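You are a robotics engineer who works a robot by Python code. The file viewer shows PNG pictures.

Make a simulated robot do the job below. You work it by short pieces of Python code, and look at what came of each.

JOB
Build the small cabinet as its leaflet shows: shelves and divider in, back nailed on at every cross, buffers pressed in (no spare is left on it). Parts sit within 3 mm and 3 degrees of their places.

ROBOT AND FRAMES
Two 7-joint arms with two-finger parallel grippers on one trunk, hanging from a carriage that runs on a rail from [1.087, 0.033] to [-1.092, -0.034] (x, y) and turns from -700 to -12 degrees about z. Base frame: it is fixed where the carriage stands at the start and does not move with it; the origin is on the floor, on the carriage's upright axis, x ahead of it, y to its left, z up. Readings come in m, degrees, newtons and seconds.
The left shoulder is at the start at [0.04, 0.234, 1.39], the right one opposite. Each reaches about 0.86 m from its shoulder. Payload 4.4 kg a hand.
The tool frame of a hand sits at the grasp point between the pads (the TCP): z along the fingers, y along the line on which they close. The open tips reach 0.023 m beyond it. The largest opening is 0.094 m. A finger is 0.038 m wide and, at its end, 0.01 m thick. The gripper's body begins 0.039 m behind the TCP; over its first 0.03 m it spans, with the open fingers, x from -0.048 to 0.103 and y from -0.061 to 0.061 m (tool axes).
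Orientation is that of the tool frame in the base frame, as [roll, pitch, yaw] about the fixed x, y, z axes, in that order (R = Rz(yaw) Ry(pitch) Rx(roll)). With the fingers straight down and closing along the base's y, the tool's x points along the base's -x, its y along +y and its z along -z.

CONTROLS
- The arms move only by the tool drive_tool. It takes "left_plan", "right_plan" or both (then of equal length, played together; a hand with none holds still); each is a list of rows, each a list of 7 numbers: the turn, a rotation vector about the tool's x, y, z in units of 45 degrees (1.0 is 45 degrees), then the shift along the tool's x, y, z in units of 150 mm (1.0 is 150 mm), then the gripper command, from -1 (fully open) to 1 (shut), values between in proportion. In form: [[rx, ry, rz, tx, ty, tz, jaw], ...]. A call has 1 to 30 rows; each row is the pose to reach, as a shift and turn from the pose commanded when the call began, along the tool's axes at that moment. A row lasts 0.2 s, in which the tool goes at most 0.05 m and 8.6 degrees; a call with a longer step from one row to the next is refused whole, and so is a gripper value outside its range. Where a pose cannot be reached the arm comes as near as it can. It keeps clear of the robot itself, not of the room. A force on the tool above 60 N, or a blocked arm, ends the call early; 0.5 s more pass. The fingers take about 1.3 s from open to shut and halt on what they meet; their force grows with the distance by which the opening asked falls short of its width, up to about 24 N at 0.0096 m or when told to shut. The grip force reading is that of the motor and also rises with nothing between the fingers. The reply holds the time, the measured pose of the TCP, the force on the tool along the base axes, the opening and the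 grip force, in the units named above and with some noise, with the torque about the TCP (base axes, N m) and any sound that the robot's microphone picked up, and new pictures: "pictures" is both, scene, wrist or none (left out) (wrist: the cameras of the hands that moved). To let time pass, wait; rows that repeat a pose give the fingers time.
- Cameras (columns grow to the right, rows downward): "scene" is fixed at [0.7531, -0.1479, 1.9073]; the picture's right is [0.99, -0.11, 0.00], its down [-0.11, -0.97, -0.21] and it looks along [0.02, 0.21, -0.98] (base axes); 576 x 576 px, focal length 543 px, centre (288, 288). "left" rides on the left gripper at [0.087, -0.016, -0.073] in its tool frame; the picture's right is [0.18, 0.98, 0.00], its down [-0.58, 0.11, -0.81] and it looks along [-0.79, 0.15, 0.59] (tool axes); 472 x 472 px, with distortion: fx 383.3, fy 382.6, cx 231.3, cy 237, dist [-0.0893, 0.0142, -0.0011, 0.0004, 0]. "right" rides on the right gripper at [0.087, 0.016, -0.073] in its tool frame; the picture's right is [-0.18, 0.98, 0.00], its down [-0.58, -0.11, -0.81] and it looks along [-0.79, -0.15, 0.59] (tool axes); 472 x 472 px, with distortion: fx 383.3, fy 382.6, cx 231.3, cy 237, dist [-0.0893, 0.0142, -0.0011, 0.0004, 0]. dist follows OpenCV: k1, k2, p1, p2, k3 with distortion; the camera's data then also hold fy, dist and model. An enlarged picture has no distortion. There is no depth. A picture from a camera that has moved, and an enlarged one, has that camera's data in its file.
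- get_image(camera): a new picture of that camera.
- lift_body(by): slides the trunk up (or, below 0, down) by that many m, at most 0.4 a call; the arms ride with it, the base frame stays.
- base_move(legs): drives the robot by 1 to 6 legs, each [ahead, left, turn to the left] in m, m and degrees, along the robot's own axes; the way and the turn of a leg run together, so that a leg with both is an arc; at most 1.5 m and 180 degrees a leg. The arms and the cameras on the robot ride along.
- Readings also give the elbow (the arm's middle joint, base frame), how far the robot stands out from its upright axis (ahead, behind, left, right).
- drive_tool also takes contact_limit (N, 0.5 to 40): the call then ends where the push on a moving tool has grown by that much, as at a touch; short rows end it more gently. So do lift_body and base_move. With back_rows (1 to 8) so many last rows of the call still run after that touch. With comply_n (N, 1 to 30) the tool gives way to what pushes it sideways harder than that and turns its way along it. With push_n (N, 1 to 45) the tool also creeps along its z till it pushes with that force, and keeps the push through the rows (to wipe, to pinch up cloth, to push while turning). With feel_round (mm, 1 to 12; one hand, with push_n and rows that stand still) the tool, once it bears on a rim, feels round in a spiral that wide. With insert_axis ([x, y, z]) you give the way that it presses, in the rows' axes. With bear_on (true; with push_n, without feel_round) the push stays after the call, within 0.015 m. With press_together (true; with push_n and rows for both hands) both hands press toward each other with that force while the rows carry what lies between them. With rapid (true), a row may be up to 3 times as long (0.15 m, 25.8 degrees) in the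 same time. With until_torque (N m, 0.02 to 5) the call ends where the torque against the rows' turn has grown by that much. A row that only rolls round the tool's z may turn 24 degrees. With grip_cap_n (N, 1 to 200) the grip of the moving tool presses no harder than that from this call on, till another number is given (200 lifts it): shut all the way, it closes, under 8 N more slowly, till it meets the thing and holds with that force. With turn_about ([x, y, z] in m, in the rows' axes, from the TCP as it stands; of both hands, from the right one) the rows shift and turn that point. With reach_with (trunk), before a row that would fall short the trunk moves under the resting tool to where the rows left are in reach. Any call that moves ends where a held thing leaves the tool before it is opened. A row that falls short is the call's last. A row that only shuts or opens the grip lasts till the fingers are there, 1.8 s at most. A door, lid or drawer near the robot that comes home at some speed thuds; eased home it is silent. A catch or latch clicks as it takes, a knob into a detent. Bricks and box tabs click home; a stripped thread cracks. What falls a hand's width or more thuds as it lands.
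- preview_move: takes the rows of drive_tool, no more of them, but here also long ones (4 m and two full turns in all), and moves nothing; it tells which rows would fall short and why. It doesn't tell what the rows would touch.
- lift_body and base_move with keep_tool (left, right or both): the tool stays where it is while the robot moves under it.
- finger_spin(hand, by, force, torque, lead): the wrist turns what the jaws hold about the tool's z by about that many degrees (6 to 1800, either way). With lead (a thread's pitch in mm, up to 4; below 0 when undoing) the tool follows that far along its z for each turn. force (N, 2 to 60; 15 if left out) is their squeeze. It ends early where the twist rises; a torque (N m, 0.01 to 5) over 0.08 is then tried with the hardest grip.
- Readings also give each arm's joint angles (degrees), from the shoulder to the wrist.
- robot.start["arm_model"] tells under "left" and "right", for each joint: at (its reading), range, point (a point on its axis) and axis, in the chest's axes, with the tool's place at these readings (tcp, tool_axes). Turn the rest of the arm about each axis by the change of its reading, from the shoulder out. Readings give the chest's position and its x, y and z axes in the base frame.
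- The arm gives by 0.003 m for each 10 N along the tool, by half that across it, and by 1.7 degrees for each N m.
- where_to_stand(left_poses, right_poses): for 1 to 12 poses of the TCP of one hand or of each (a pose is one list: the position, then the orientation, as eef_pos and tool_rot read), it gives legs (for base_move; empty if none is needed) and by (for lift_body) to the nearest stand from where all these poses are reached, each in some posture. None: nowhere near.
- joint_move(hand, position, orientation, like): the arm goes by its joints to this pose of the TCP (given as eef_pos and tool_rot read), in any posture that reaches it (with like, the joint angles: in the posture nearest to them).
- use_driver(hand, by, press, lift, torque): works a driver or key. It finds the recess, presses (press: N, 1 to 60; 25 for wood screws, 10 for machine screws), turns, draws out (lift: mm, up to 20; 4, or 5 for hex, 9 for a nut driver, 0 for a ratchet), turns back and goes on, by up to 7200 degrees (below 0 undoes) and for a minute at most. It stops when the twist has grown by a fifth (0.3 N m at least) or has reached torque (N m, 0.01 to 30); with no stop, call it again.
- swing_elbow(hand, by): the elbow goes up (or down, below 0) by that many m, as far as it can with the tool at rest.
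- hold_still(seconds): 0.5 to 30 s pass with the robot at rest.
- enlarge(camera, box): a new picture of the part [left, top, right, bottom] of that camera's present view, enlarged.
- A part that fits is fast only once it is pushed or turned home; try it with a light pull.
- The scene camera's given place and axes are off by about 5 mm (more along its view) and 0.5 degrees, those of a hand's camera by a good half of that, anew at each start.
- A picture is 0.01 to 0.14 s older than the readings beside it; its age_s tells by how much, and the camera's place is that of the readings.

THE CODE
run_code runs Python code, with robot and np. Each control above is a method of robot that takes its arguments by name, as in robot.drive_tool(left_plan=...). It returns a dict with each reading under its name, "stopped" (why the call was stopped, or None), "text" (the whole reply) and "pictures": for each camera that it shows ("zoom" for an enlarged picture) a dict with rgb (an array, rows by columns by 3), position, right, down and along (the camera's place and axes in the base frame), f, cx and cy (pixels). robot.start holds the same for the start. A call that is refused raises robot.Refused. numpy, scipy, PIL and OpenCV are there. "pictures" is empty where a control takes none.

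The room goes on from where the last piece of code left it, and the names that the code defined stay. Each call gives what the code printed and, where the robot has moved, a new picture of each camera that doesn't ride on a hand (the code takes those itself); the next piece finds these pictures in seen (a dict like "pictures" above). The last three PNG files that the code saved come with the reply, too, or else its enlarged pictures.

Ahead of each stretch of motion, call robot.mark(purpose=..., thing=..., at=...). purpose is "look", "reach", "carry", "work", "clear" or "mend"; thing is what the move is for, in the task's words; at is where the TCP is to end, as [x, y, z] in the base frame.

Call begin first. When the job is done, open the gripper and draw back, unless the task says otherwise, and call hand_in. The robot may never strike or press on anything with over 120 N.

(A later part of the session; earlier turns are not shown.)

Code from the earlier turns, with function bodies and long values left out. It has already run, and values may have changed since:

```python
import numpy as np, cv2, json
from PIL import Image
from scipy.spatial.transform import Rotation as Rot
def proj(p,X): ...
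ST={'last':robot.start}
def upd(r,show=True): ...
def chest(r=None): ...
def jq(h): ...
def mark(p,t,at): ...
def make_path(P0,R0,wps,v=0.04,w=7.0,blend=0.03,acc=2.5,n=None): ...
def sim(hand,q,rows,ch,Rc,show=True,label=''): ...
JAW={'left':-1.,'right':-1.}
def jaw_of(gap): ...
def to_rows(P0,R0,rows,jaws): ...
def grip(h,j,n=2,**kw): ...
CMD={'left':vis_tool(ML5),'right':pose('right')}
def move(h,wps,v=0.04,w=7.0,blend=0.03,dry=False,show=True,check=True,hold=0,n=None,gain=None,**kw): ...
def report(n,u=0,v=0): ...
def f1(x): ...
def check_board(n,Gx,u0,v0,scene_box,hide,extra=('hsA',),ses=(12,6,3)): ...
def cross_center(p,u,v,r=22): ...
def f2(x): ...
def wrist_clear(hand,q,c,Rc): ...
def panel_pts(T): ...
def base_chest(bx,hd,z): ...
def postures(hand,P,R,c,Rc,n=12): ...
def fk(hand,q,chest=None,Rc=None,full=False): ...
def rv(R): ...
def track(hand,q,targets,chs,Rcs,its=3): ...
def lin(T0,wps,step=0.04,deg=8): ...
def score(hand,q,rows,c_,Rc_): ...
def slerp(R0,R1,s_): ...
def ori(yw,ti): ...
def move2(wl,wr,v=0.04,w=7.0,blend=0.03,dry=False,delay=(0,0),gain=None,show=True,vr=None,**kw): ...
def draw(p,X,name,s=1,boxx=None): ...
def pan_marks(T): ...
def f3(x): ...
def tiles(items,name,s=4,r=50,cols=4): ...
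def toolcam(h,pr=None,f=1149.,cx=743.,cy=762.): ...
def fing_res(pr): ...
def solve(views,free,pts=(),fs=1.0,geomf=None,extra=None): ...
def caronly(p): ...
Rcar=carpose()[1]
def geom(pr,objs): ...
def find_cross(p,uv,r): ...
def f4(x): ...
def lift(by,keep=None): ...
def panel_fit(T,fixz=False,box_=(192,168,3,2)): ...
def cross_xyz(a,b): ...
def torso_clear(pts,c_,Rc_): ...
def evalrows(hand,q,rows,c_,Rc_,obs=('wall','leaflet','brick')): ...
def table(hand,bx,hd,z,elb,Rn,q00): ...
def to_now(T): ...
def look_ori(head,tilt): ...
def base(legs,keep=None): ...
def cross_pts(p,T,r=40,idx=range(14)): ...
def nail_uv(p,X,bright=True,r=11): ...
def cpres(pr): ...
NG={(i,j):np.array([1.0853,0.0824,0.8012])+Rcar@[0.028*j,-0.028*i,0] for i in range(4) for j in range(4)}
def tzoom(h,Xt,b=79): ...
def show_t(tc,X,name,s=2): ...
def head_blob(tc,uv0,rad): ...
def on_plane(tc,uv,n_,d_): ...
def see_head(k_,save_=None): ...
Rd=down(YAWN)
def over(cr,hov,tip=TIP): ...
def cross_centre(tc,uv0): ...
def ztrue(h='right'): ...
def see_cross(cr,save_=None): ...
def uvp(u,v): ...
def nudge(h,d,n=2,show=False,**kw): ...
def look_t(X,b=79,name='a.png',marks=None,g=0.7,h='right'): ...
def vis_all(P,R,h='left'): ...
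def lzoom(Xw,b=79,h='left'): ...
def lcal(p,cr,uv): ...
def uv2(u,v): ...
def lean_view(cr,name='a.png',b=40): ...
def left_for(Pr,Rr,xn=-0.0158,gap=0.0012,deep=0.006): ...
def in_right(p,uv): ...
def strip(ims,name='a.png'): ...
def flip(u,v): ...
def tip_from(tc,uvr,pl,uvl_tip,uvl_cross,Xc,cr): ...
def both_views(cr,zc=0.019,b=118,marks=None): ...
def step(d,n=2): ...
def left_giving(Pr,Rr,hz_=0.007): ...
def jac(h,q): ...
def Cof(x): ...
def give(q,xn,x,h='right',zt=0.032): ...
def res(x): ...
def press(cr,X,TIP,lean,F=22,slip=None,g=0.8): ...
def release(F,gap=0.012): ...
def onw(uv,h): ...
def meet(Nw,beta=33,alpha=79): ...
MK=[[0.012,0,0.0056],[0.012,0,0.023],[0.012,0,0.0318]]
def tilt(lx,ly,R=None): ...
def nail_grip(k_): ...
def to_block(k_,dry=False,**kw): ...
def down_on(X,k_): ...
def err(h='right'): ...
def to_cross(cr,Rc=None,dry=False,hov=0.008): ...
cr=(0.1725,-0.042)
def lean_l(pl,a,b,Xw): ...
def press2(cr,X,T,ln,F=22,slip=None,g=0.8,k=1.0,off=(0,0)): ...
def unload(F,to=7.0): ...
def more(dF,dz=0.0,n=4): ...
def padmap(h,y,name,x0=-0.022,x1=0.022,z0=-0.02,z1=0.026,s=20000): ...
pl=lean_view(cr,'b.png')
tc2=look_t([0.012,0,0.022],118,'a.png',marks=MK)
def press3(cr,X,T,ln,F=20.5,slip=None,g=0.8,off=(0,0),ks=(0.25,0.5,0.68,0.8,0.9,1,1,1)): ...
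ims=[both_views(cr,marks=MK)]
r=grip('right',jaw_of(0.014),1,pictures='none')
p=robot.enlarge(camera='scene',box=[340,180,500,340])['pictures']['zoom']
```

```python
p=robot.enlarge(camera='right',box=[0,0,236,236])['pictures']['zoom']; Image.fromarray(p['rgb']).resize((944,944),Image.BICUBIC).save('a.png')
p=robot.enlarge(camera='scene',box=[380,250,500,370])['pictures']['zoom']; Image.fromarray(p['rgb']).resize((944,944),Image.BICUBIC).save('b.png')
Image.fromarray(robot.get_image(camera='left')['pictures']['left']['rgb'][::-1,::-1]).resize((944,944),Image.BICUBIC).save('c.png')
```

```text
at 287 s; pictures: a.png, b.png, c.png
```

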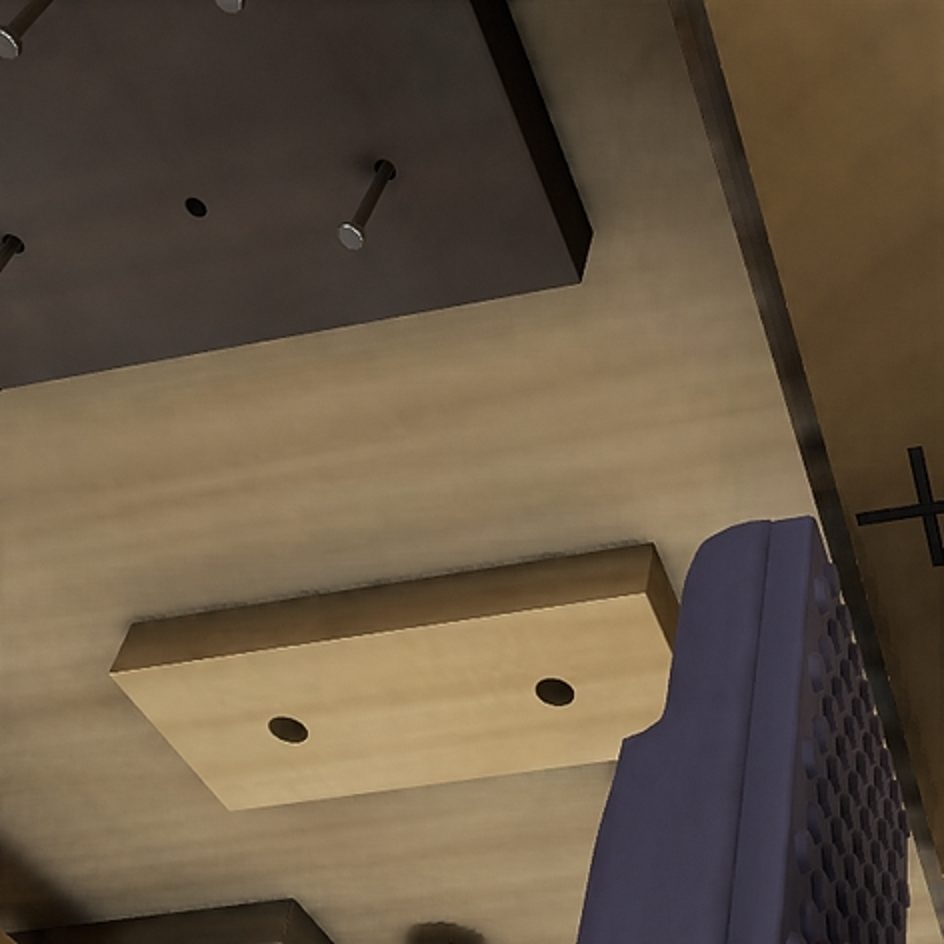

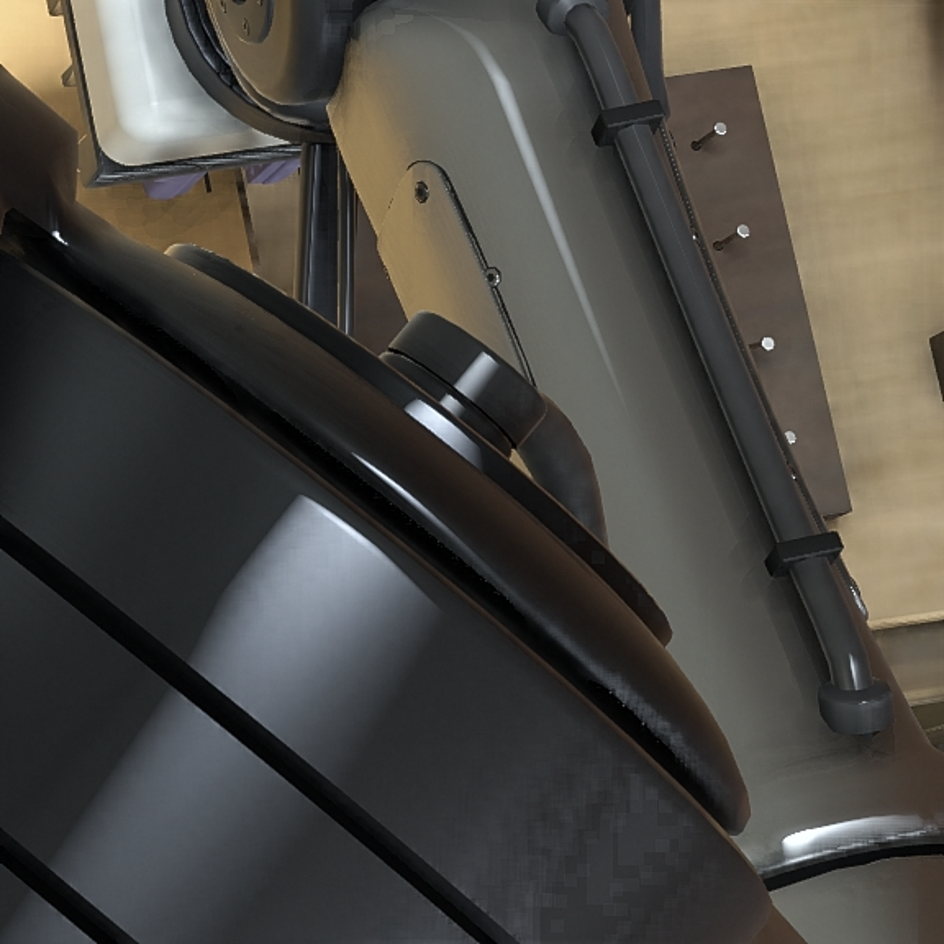

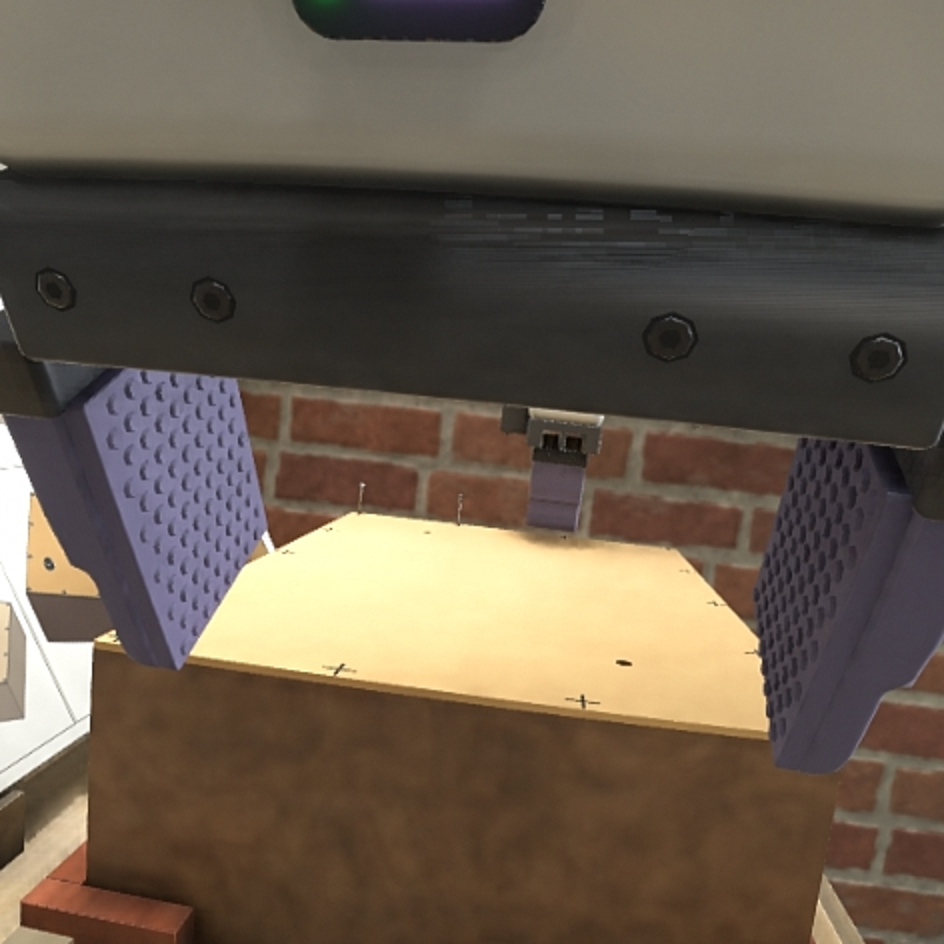

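```python
P,R=CMD['right']; Rlk=Rot.from_rotvec(-Rcar[:,0]*np.radians(27)).as_matrix()@Rd; Plk=np.array([1.075,0.015,0.955])
print(Rlk.round(2))
mark('mend','nail',Plk)
r=move('right',[(np.r_[P[:2],0.95],R),(Plk,Rlk)],v=0.035,blend=0.015,pictures='none')
Image.fromarray(robot.get_image(camera='right')['pictures']['right']['rgb']).resize((944,944),Image.BICUBIC).save('a.png')
```

```text
[[ 0.03 -1.    0.01]
 [-0.89 -0.03 -0.45]
 [ 0.45  0.   -0.89]]
sim 8 rows q [  19.   42.  -59.   98.   38. -101.    0.] elb [ 1.064 -0.218  1.213] err 0.0 0.0 margin 14.0 j 6 {}
t=289.5 stopped=None base=[0.6417, 0.0219, 42.7] chest_z=1.4904
 right: p=[1.0751, 0.0157, 0.9539] rot=[179.9, -26.9, -88.2] F=[-0.3, -0.2, -0.2] T=[-0.01, -0.01, 0.02] gap=0.0143 grip=0.0 q=[18.4, 41.3, -59.0, 97.4, 38.2, -100.8, -0.1] elb=[1.0625, -0.2172, 1.2139]
 extra: {"right joints allow a turn about the tool's z of": [230.0, -190.0]}
  vs cmd: tcp [ 0.1  0.7 -1.1] [ 0.1   0.09 -0.07] cam [ 0.4  1.7 -0.6] [ 0.17  0.01 -0.17] fk [-0.2  0.  -2.1] [-0.01  0.1  -0.04]
at 289 s; pictures: scene, a.png
```

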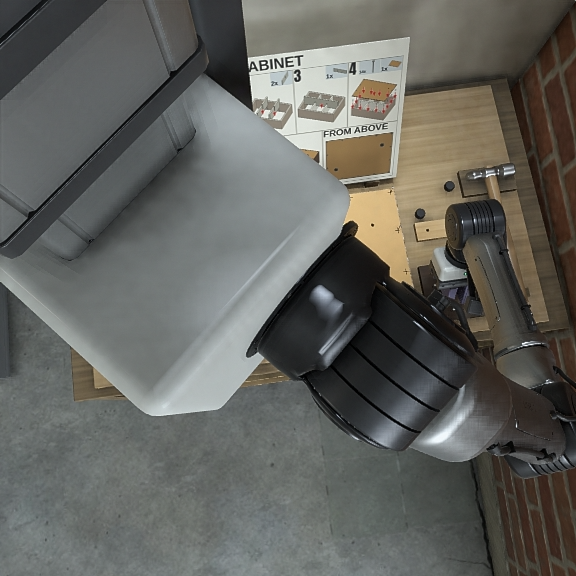

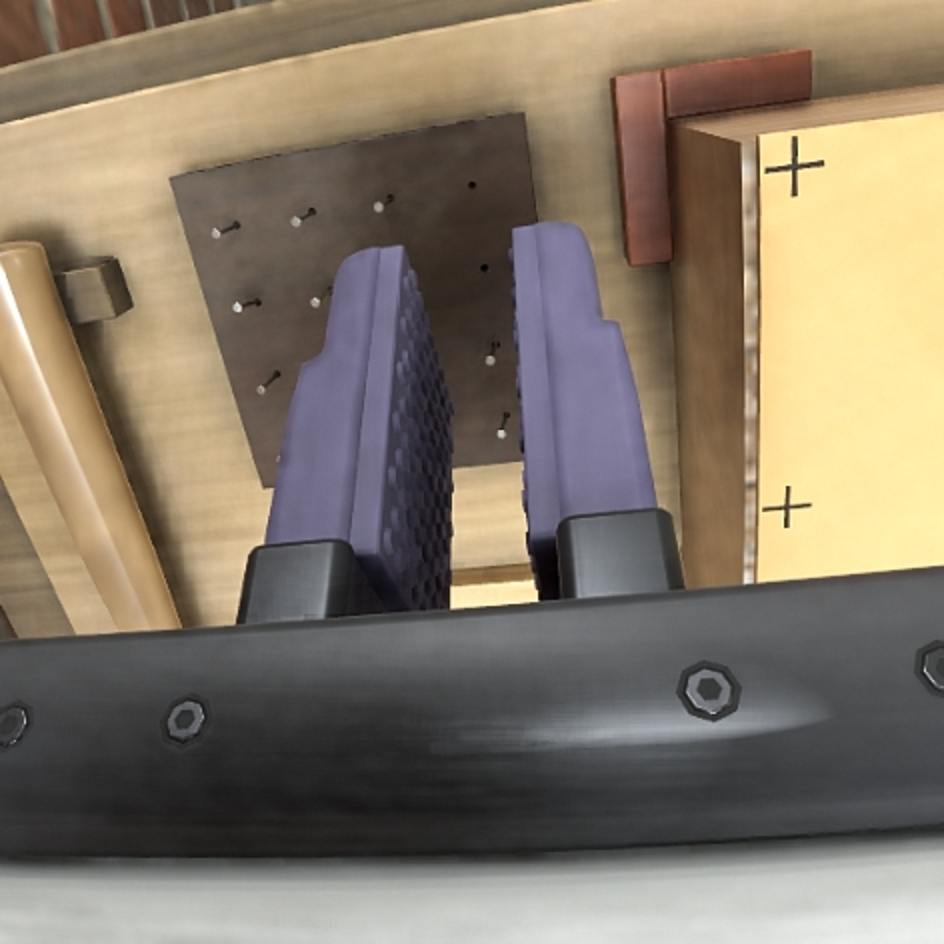

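```python
def scan(x0,y0,nx,ny,name,b=96,s=None):
    rows=[np.hstack([robot.enlarge(camera='scene',box=[x0+i*b,y0+j*b,x0+(i+1)*b,y0+(j+1)*b])['pictures']['zoom']['rgb'] for i in range(nx)]) for j in range(ny)]
    im=np.vstack(rows); Image.fromarray(im).save(name); return im
a=scan(288,384,2,2,'a.png'); b=scan(384,150,2,2,'b.png')
p=robot.enlarge(camera='right',box=[200,0,436,236])['pictures']['zoom']; Image.fromarray(p['rgb']).resize((944,944),Image.BICUBIC).save('c.png')
```

```text
at 289 s; pictures: a.png, b.png, c.png
```

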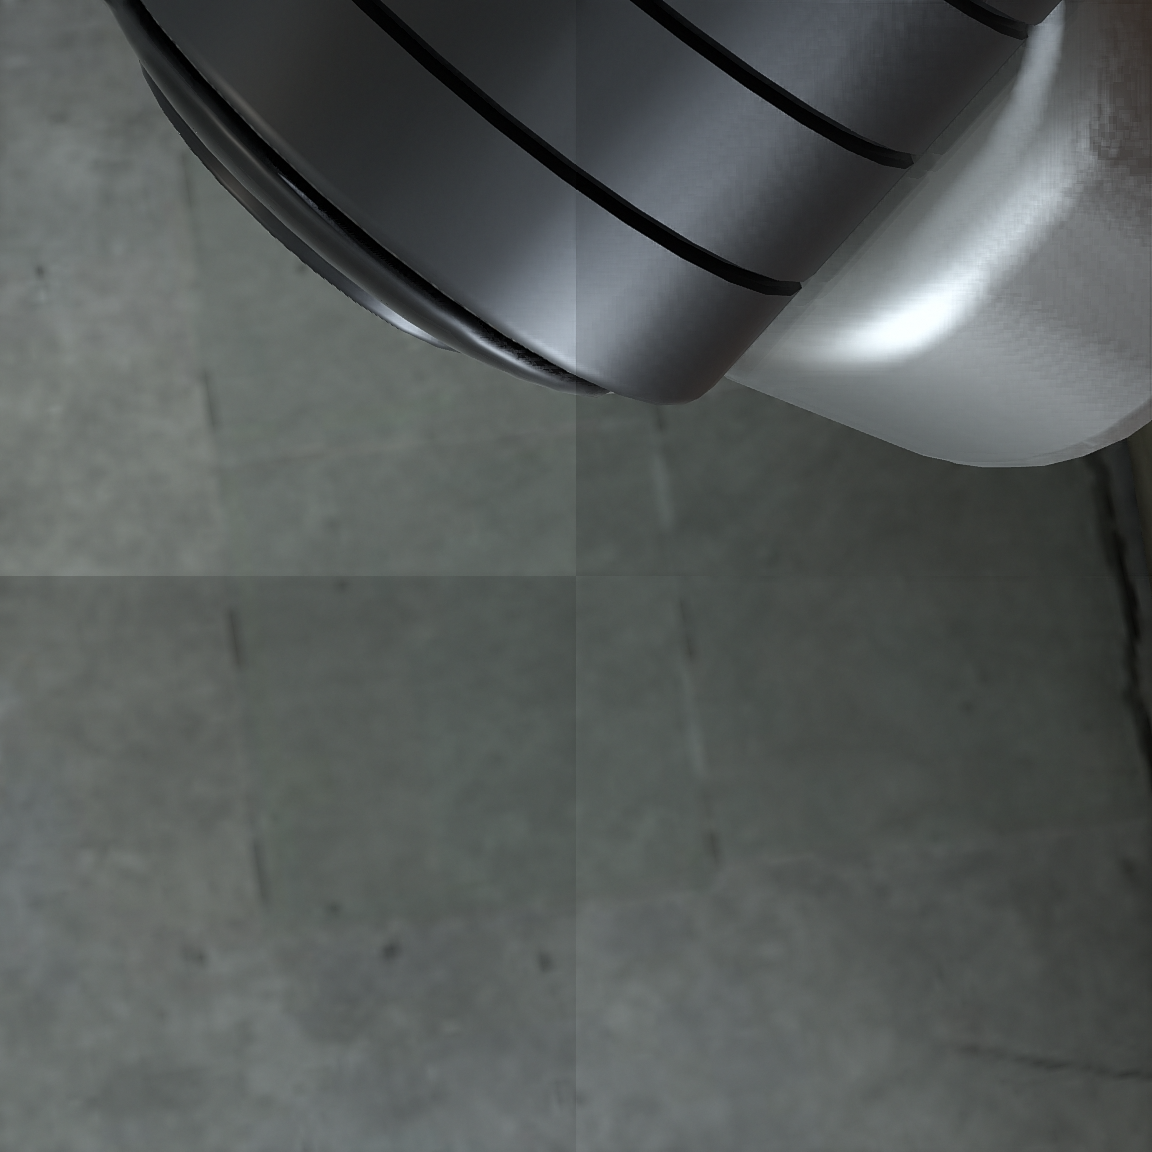

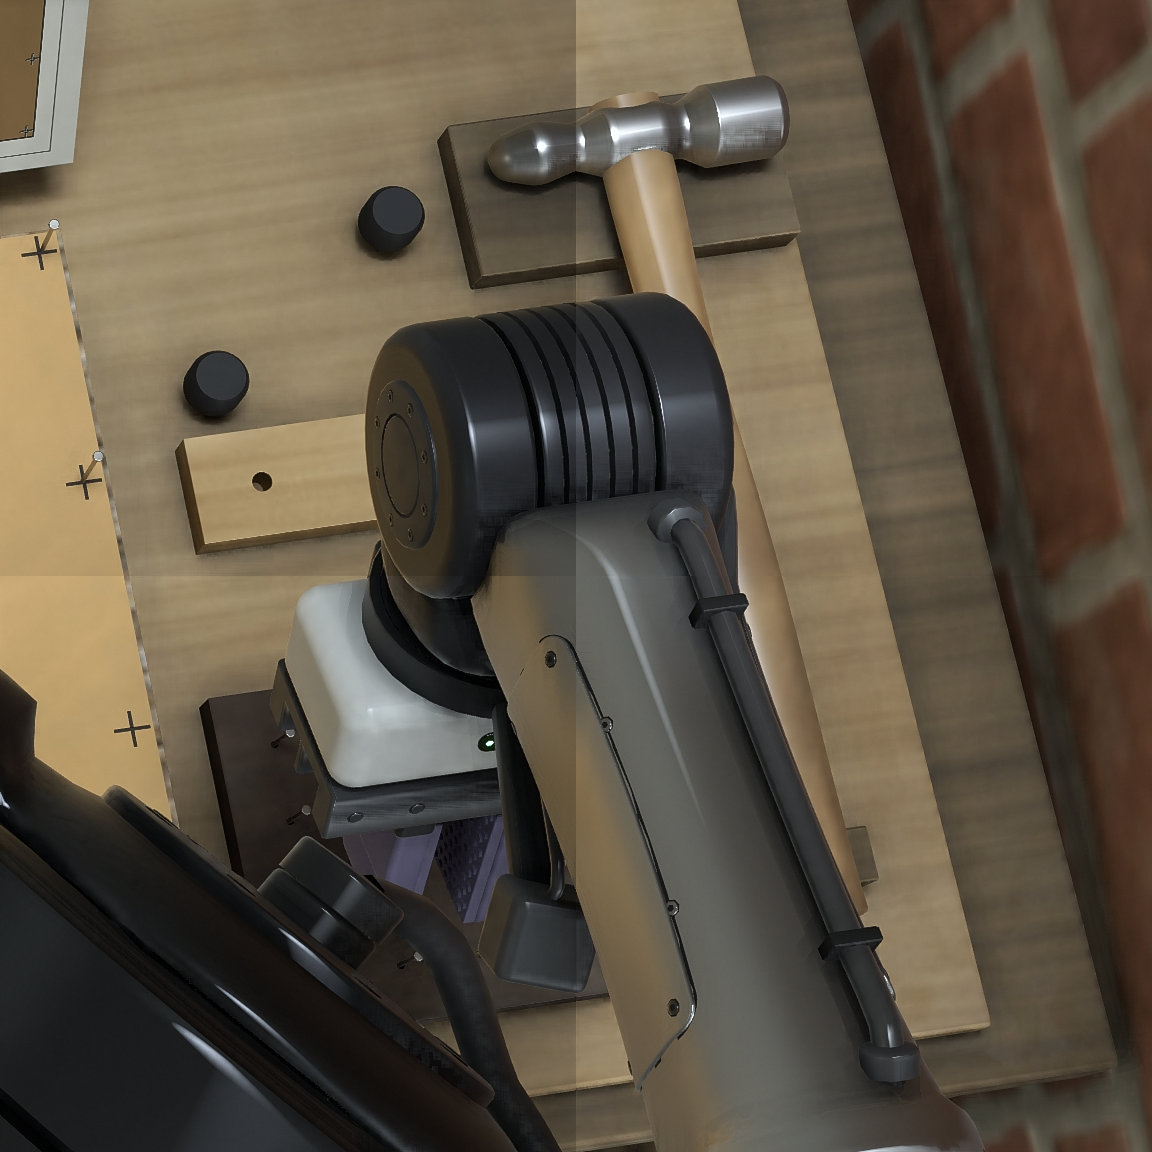

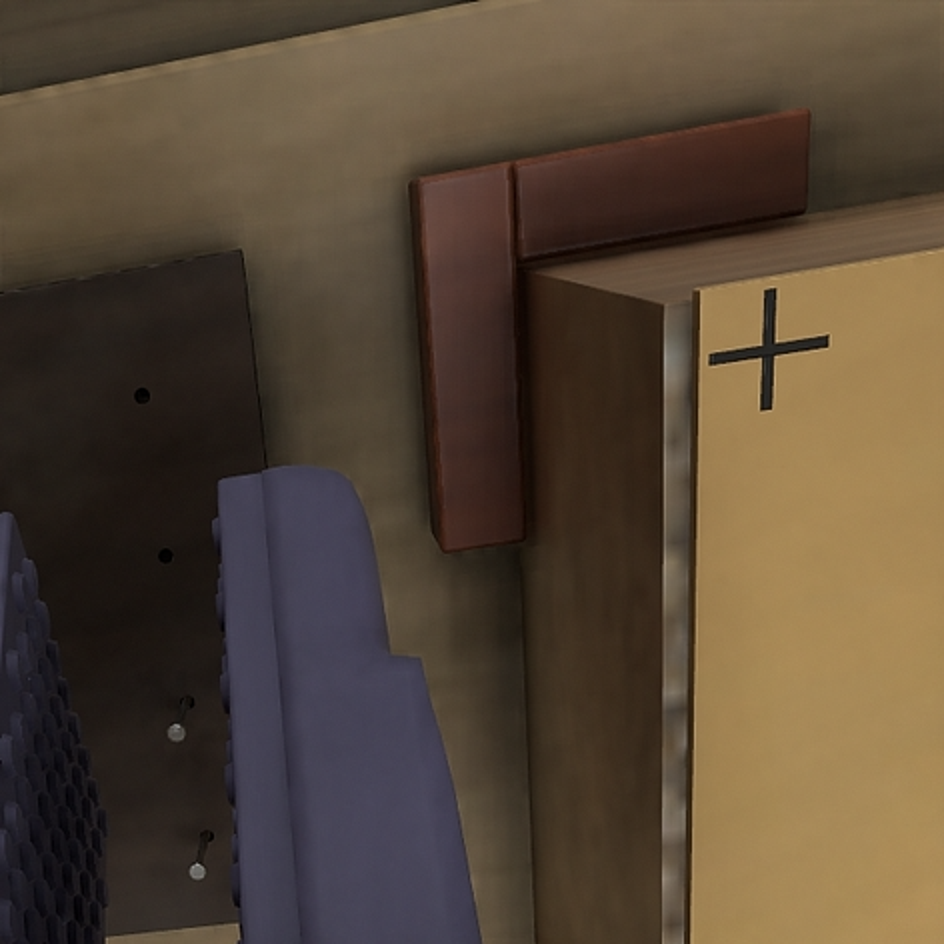

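```python
a=scan(0,384,3,2,'a.png'); b=scan(336,70,2,1,'b.png')
ims_=[robot.enlarge(camera='right',box=[x,y,x+118,y+118])['pictures']['zoom']['rgb'] for y in (0,118,200) for x in (0,118,236,354)]
Image.fromarray(np.vstack([np.hstack(ims_[i*4:i*4+4]) for i in range(3)])).save('c.png')
```

```text
at 289 s; pictures: a.png, b.png, c.png
```

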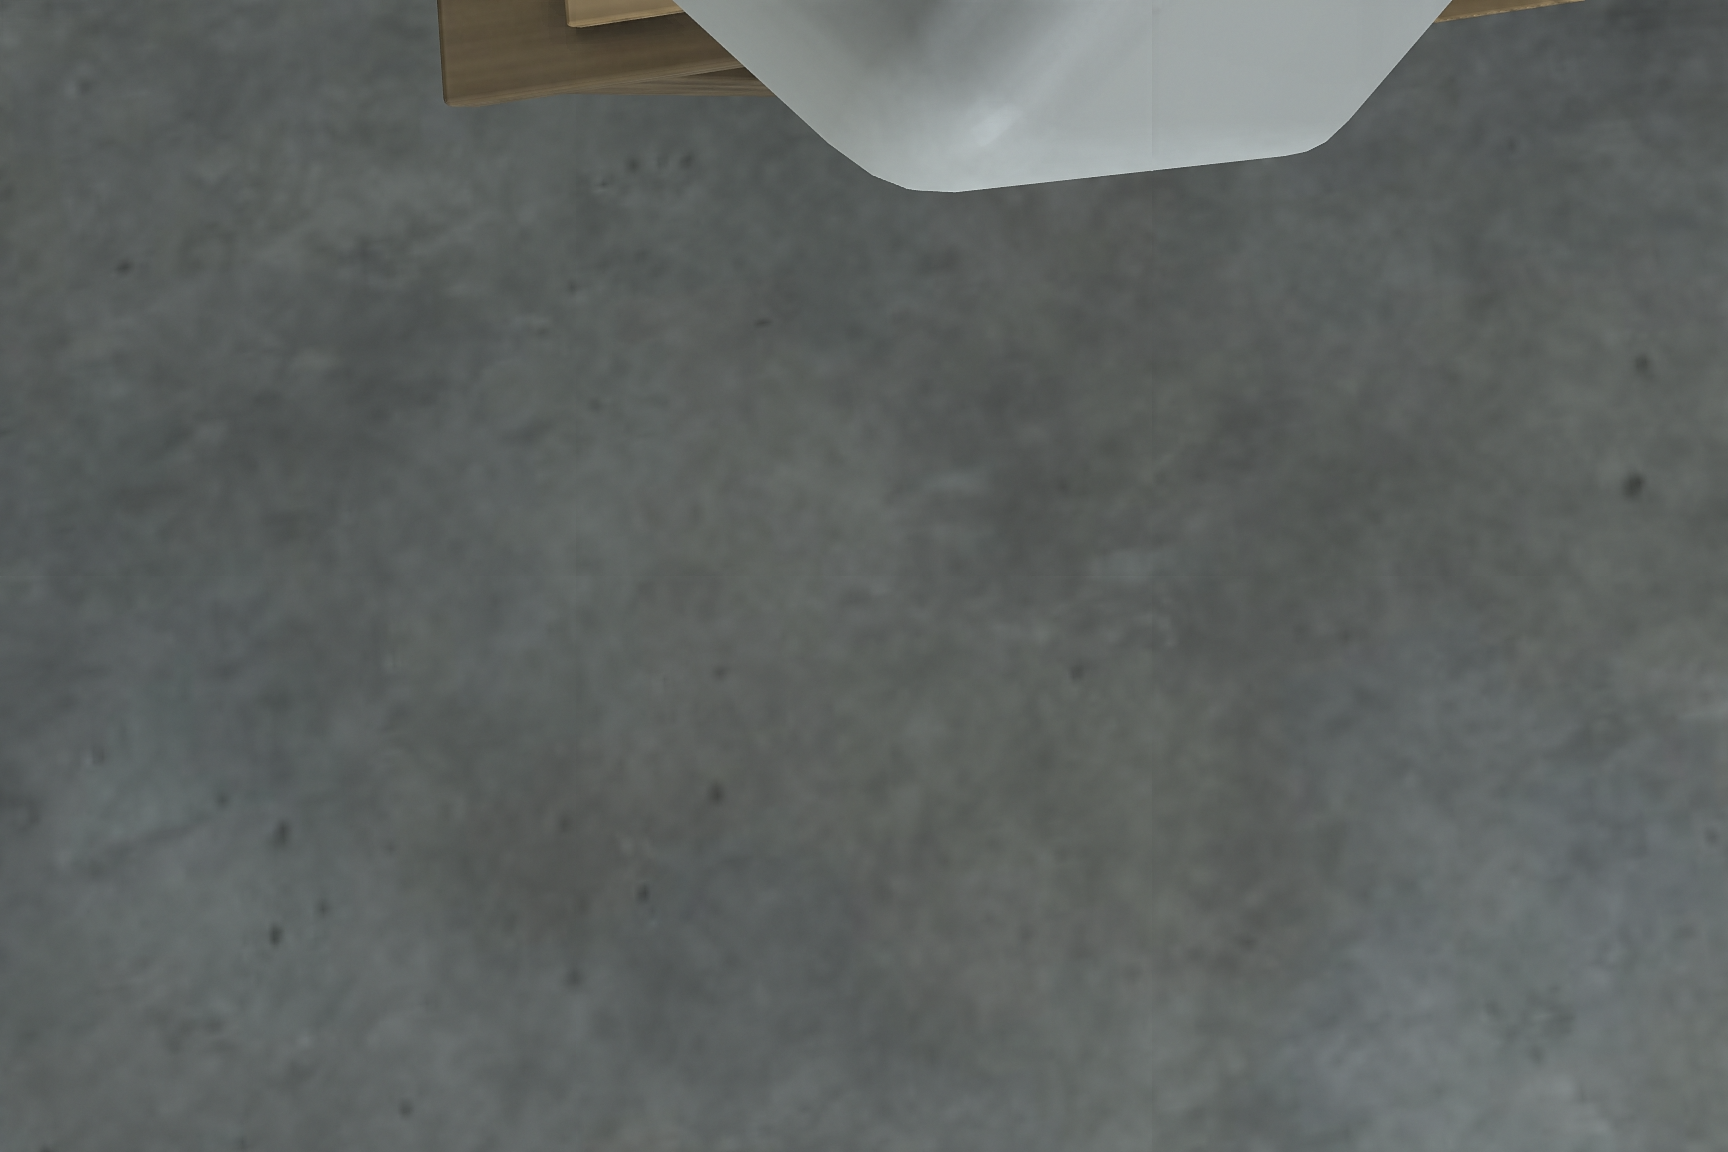

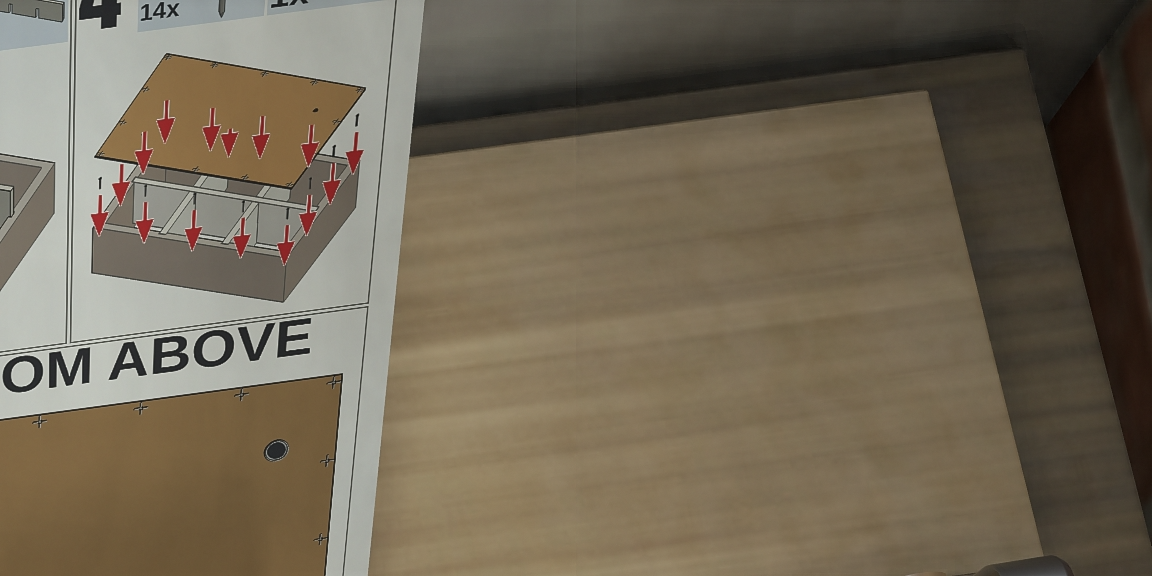

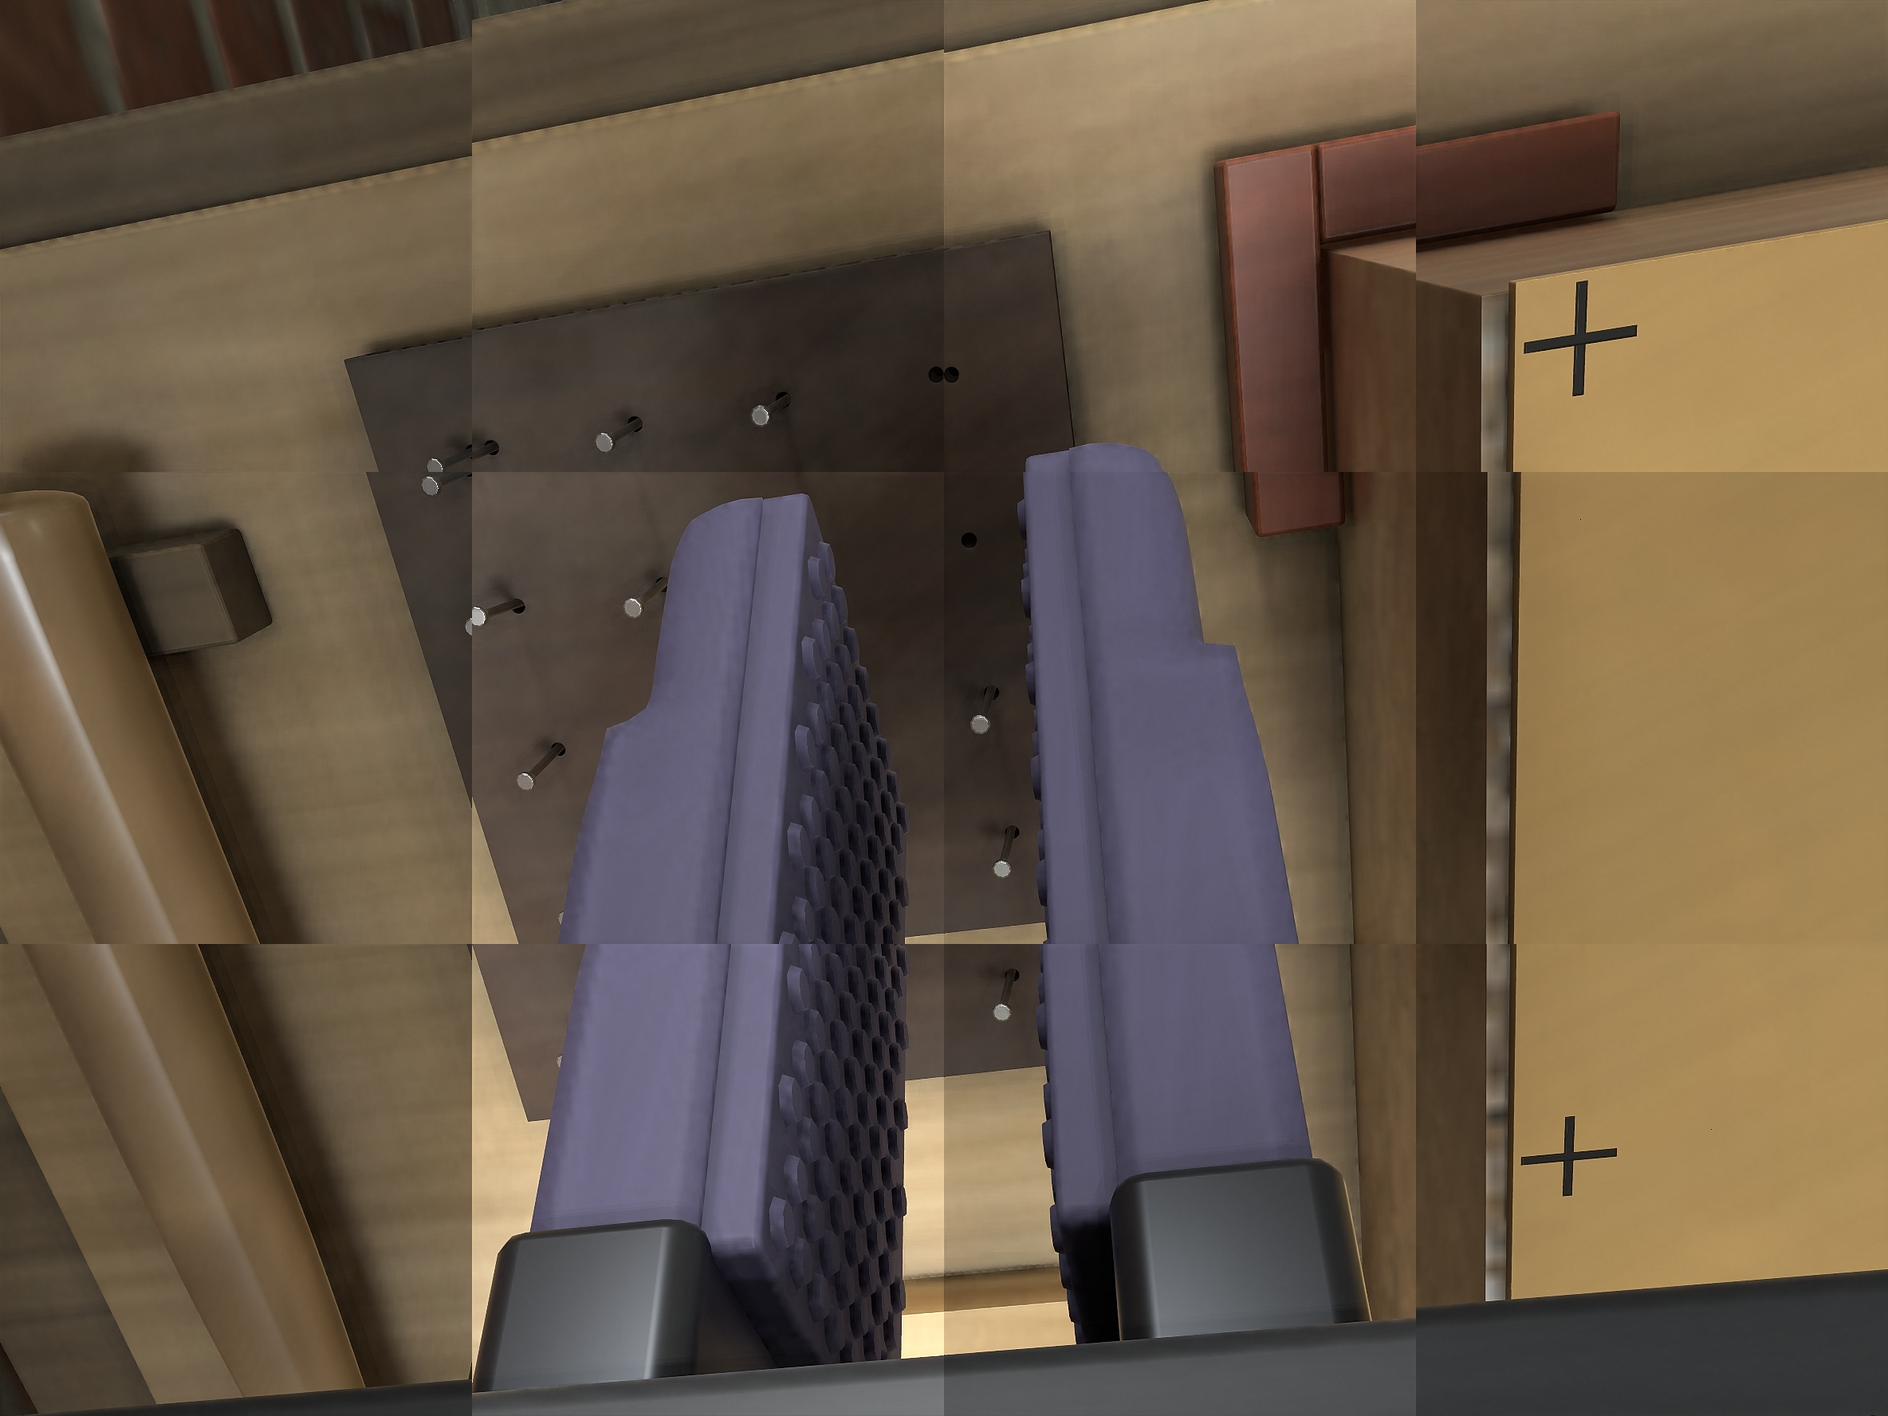

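```python
Rk=Rd.copy(); NX=0.0135; HZ=0.0080; GAP=0.014
def to_block(k_,dry=False,low=False):
    P,R=CMD['right']; Pg,Rg=nail_grip(k_); Ph=Pg-Rg[:,2]*0.026
    mark('reach','nail',Pg)
    wps=[] if low else [(np.r_[P[:2],0.957],R,jaw_of(GAP))]
    L=np.linalg.norm(Ph[:2]-P[:2])
    if L>0.25: wps+=[(np.r_[(Ph[:2]+P[:2])/2,0.968],Rg)]
    wps+=[(np.array([max(Ph[0]-0.015,1.09),Ph[1],0.948]),Rg,jaw_of(GAP))] if not low else []
    wps+=[(Ph+[0,0,0.04],Rg,jaw_of(GAP)),(Ph+[0,0,0.004],Rg)]
    rows=make_path(P,R,wps,0.04,7,0.018)+[(Ph+[0,0,0.001],Rg,0),(Ph,Rg,0)]
    sim('right',jq('right'),rows,*chest(),label='sim')
    if dry: print(np.array([x[0] for x in rows]).round(4)); return
    r=robot.drive_tool(right_plan=to_rows(P,R,rows,[jaw_of(GAP)]*len(rows)),pictures='none'); upd(r,False); CMD['right']=rows[-1][:2]; JAW['right']=jaw_of(GAP)
    print('at block',r['right_eef_pos'],r['stopped']); return r
def see_nail(k_,name='a.png'):
    E=err(); P,R=CMD['right']; Pa=P+R@np.r_[E[:2],E[2]*0.75]
    Xt=R.T@(NG[k_]-Pa); tc=tzoom('right',Xt+[0,0,0.004],118); dist=(Xt-tc['position'])@tc['along']
    hb_=head_blob(tc,proj(tc,Xt)[0],0.00185*tc['f']/dist)
    X=on_plane(tc,hb_[0],R[2],NG[k_][2]-Pa[2]) if hb_ else Xt
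    print('err',(E*1000).round(1),'head in tool',(X*1000).round(1),'expected',(Xt*1000).round(1),'dia',hb_ and round(hb_[1]*dist/tc['f']*1000,2))
    tc['rgb']=np.clip((tc['rgb']/255.)**0.6*255,0,255).astype(np.uint8)
    show_t(tc,[X,X+[0,0,0.0167]],name); return X,E,tc
k=(0,2); r=to_block(k,low=True)
X,E,tc=see_nail(k)
```

```text
sim 10 rows q [ 21.  30. -54.  65.  40. -60. -20.] elb [ 1.039 -0.153  1.181] err 0.0 0.0 margin 15.0 j 6 {}
at block [1.1397, 0.0973, 0.8362] None
err [ 0.1  0.8 -1. ] head in tool [12.8 -0.8 34.8] expected [13.4 -0.8 34.8] dia 3.28
at 292 s; pictures: scene, a.png
```

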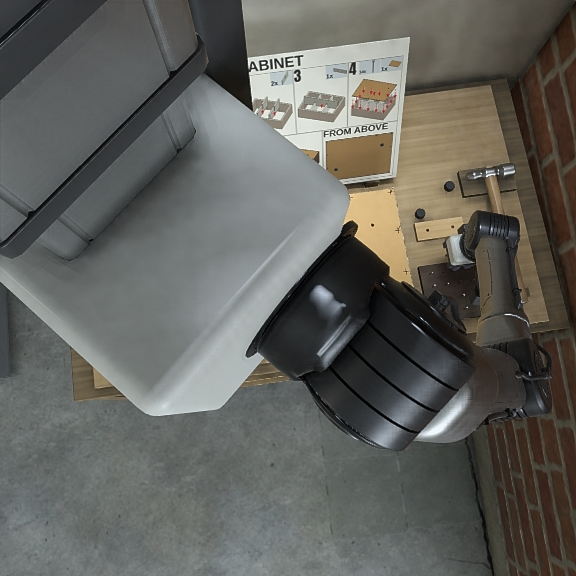

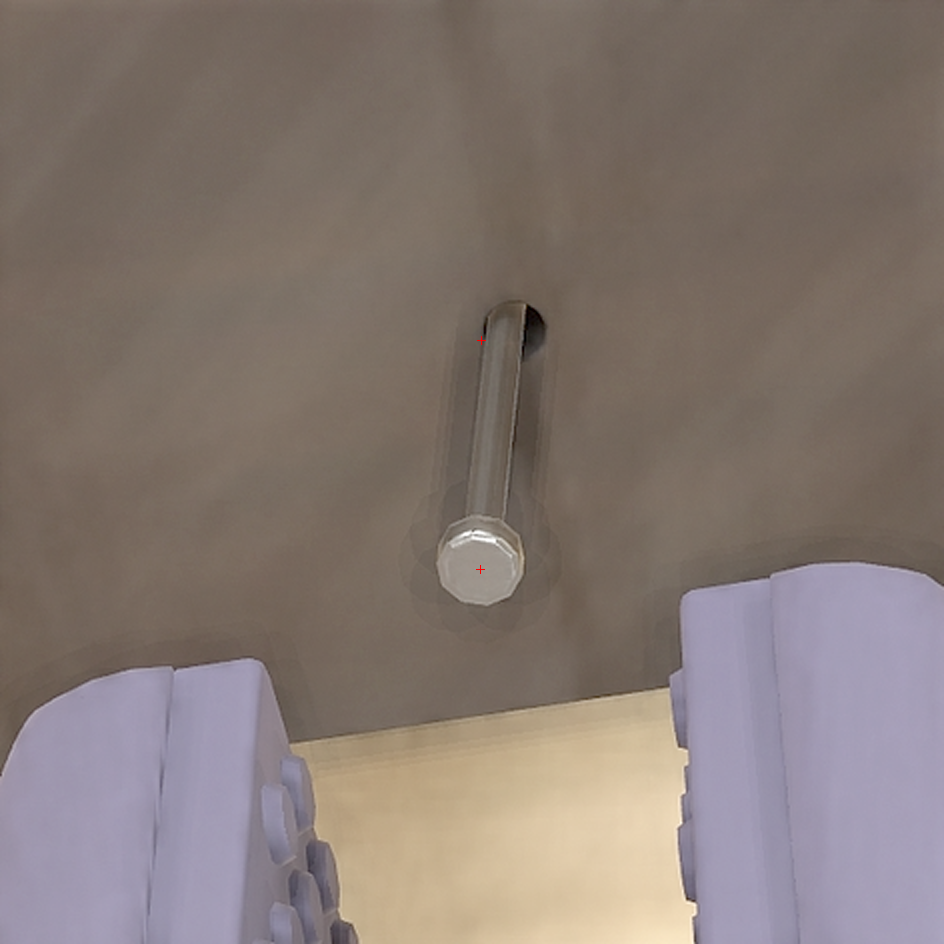

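```python
Y0=-0.0001
def down_on(X,E,tc,uvh,w=0.6):
    P,R=CMD['right']; Hh=on_plane(tc,uv2(*uvh),np.array([0,0,1.]),X[2]+0.0167)
    print('hole',(Hh*1000).round(1),'lean x,y (deg)',np.degrees((Hh-X)[:2]/0.0262).round(1))
    d=np.array([X[0]-NX,Hh[1]-Y0,X[2]-HZ])+E*[w,w,0.4]
    mark('reach','nail',P+R@d)
    a=[np.r_[d[:2]*k1,d[2]*k2] for k1,k2 in((0.7,0.15),(1,0.5),(1,0.83),(1,0.97),(1,1))]
    js=[jaw_of(GAP)]*3+[jaw_of(0.009)]*2
    r=robot.drive_tool(right_plan=[[0,0,0,*(x/0.15),j] for x,j in zip(a,js)],pictures='none'); upd(r,False); CMD['right']=(P+R@d,R); JAW['right']=js[-1]
    print('down',(d*1000).round(1),r['right_eef_pos'],r['right_contact_force'],r['stopped'],'err',(err()*1000).round(1)); return r
r=down_on(X,E,tc,(515,329))
HM=[[NX,Y0,0.0056],[NX,Y0,HZ],[NX,Y0,HZ+0.0167]]
tc=look_t([0.013,0,0.015],100,'a.png',marks=HM)
```

```text
hole [13.   0.8 51.5] lean x,y (deg) [0.5 3.4]
down [-0.7  1.4 26.4] [1.1397, 0.0994, 0.8092] [0.0, 0.8, 0.0] None err [-0.6 -0.1 -0.3]
at 293 s; pictures: scene, a.png
```

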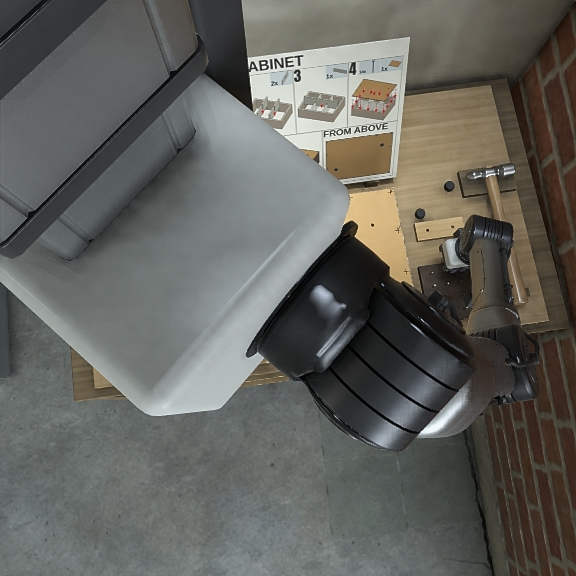

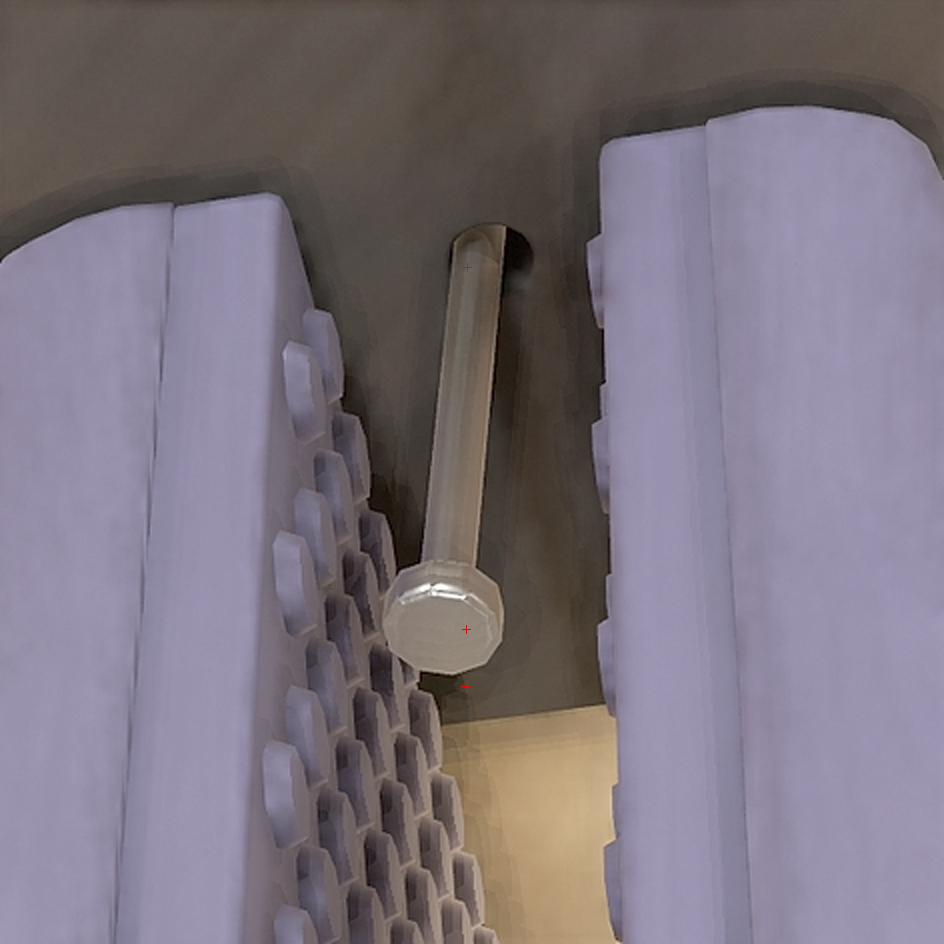

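```python
def shut(dy=0.0):
    P,R=CMD['right']; d=np.array([0,dy*0.001,0])
    r=robot.drive_tool(right_plan=[[0,0,0,*(d/0.15),1]]*2,pictures='none'); upd(r,False); CMD['right']=(P+R@d,R); JAW['right']=1.0
    print('shut',r['right_finger_gap'],r['right_grasp_force'],r['right_mean force']); return r
r=shut(0.6)
tc=look_t([0.013,0,0.015],100,'c.png',marks=HM)
assert r['right_grasp_force']>20 and 0.001<r['right_finger_gap']<0.003
TIP=np.array([NX,0.0003,0.0342]); cr=(0.1725,-0.042)
r=to_cross(cr)
MK=[[0.012,0,0.0056],[0.012,0,0.023],[0.012,0,0.0318]]
def hover_look(cr):
    global X,pl,tc2
    X,im,tc,s=see_cross(cr,None); pl=lean_view(cr,'b.png')
    tc2=look_t([0.012,0,0.024],118,'a.png',marks=MK)
hover_look(cr)
```

```text
Traceback (most recent call last):
  File "code214", line 5, in <module>
    r=shut(0.6)
  File "code214", line 4, in shut
    print('shut',r['right_finger_gap'],r['right_grasp_force'],r['right_mean force']); return r
                                                              ~^^^^^^^^^^^^^^^^^^^^
KeyError: 'right_mean force'
at 294 s; pictures: scene
```

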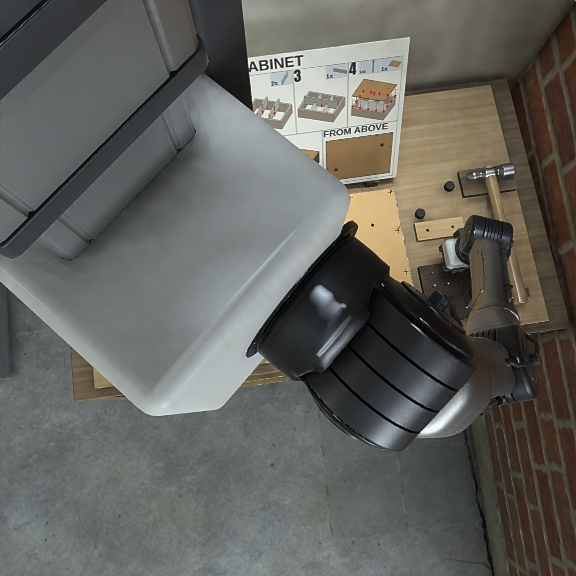

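```python
def shut(dy=0.0):
    P,R=CMD['right']; d=np.array([0,dy*0.001,0])
    r=robot.drive_tool(right_plan=[[0,0,0,*(d/0.15),1]]*2,pictures='none'); upd(r,False); CMD['right']=(P+R@d,R); JAW['right']=1.0
    print('shut',r['right_finger_gap'],r['right_grasp_force'],r['right_contact_force']); return r
r=ST['last']; print(r['right_finger_gap'],r['right_grasp_force'],r['right_contact_force'])
tc=look_t([0.013,0,0.015],100,'c.png',marks=HM)
assert r['right_grasp_force']>20 and 0.001<r['right_finger_gap']<0.003
TIP=np.array([NX,0.0003,0.0342]); cr=(0.1725,-0.042)
r=to_cross(cr)
MK=[[0.012,0,0.0056],[0.012,0,0.023],[0.012,0,0.0318]]
def hover_look(cr):
    global X,pl,tc2
    X,im,tc,s=see_cross(cr,None); pl=lean_view(cr,'b.png')
    tc2=look_t([0.012,0,0.024],118,'a.png',marks=MK)
hover_look(cr)
```

```text
0.0021 23.5 [-1.6, 0.1, 2.4]
sim 13 rows q [ 11.  37. -56. 102.  30. -78.   3.] elb [ 1.024 -0.225  1.185] err 0.0 0.0 margin 34.0 j 6 {}
t=297.2 stopped=None base=[0.6417, 0.0219, 42.7] chest_z=1.4902
 right: p=[1.0104, 0.0869, 0.928] rot=[-180.0, -0.1, -88.4] F=[0.6, 0.3, 0.0] T=[0.0, -0.04, 0.02] gap=0.0021 grip=24.0 q=[11.1, 37.6, -56.6, 102.4, 30.2, -77.5, 3.8] elb=[1.0241, -0.2258, 1.1884]
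 extra: {"right joints allow a turn about the tool's z of": [210.0, -230.0]}
err [ 0.9 -0.2 -0.4]
cross in tool [14.2  2.5 42.5] expected [13.5  0.3 42.5] score 0.8
at 297 s; pictures: scene, c.png, b.png, a.png
```

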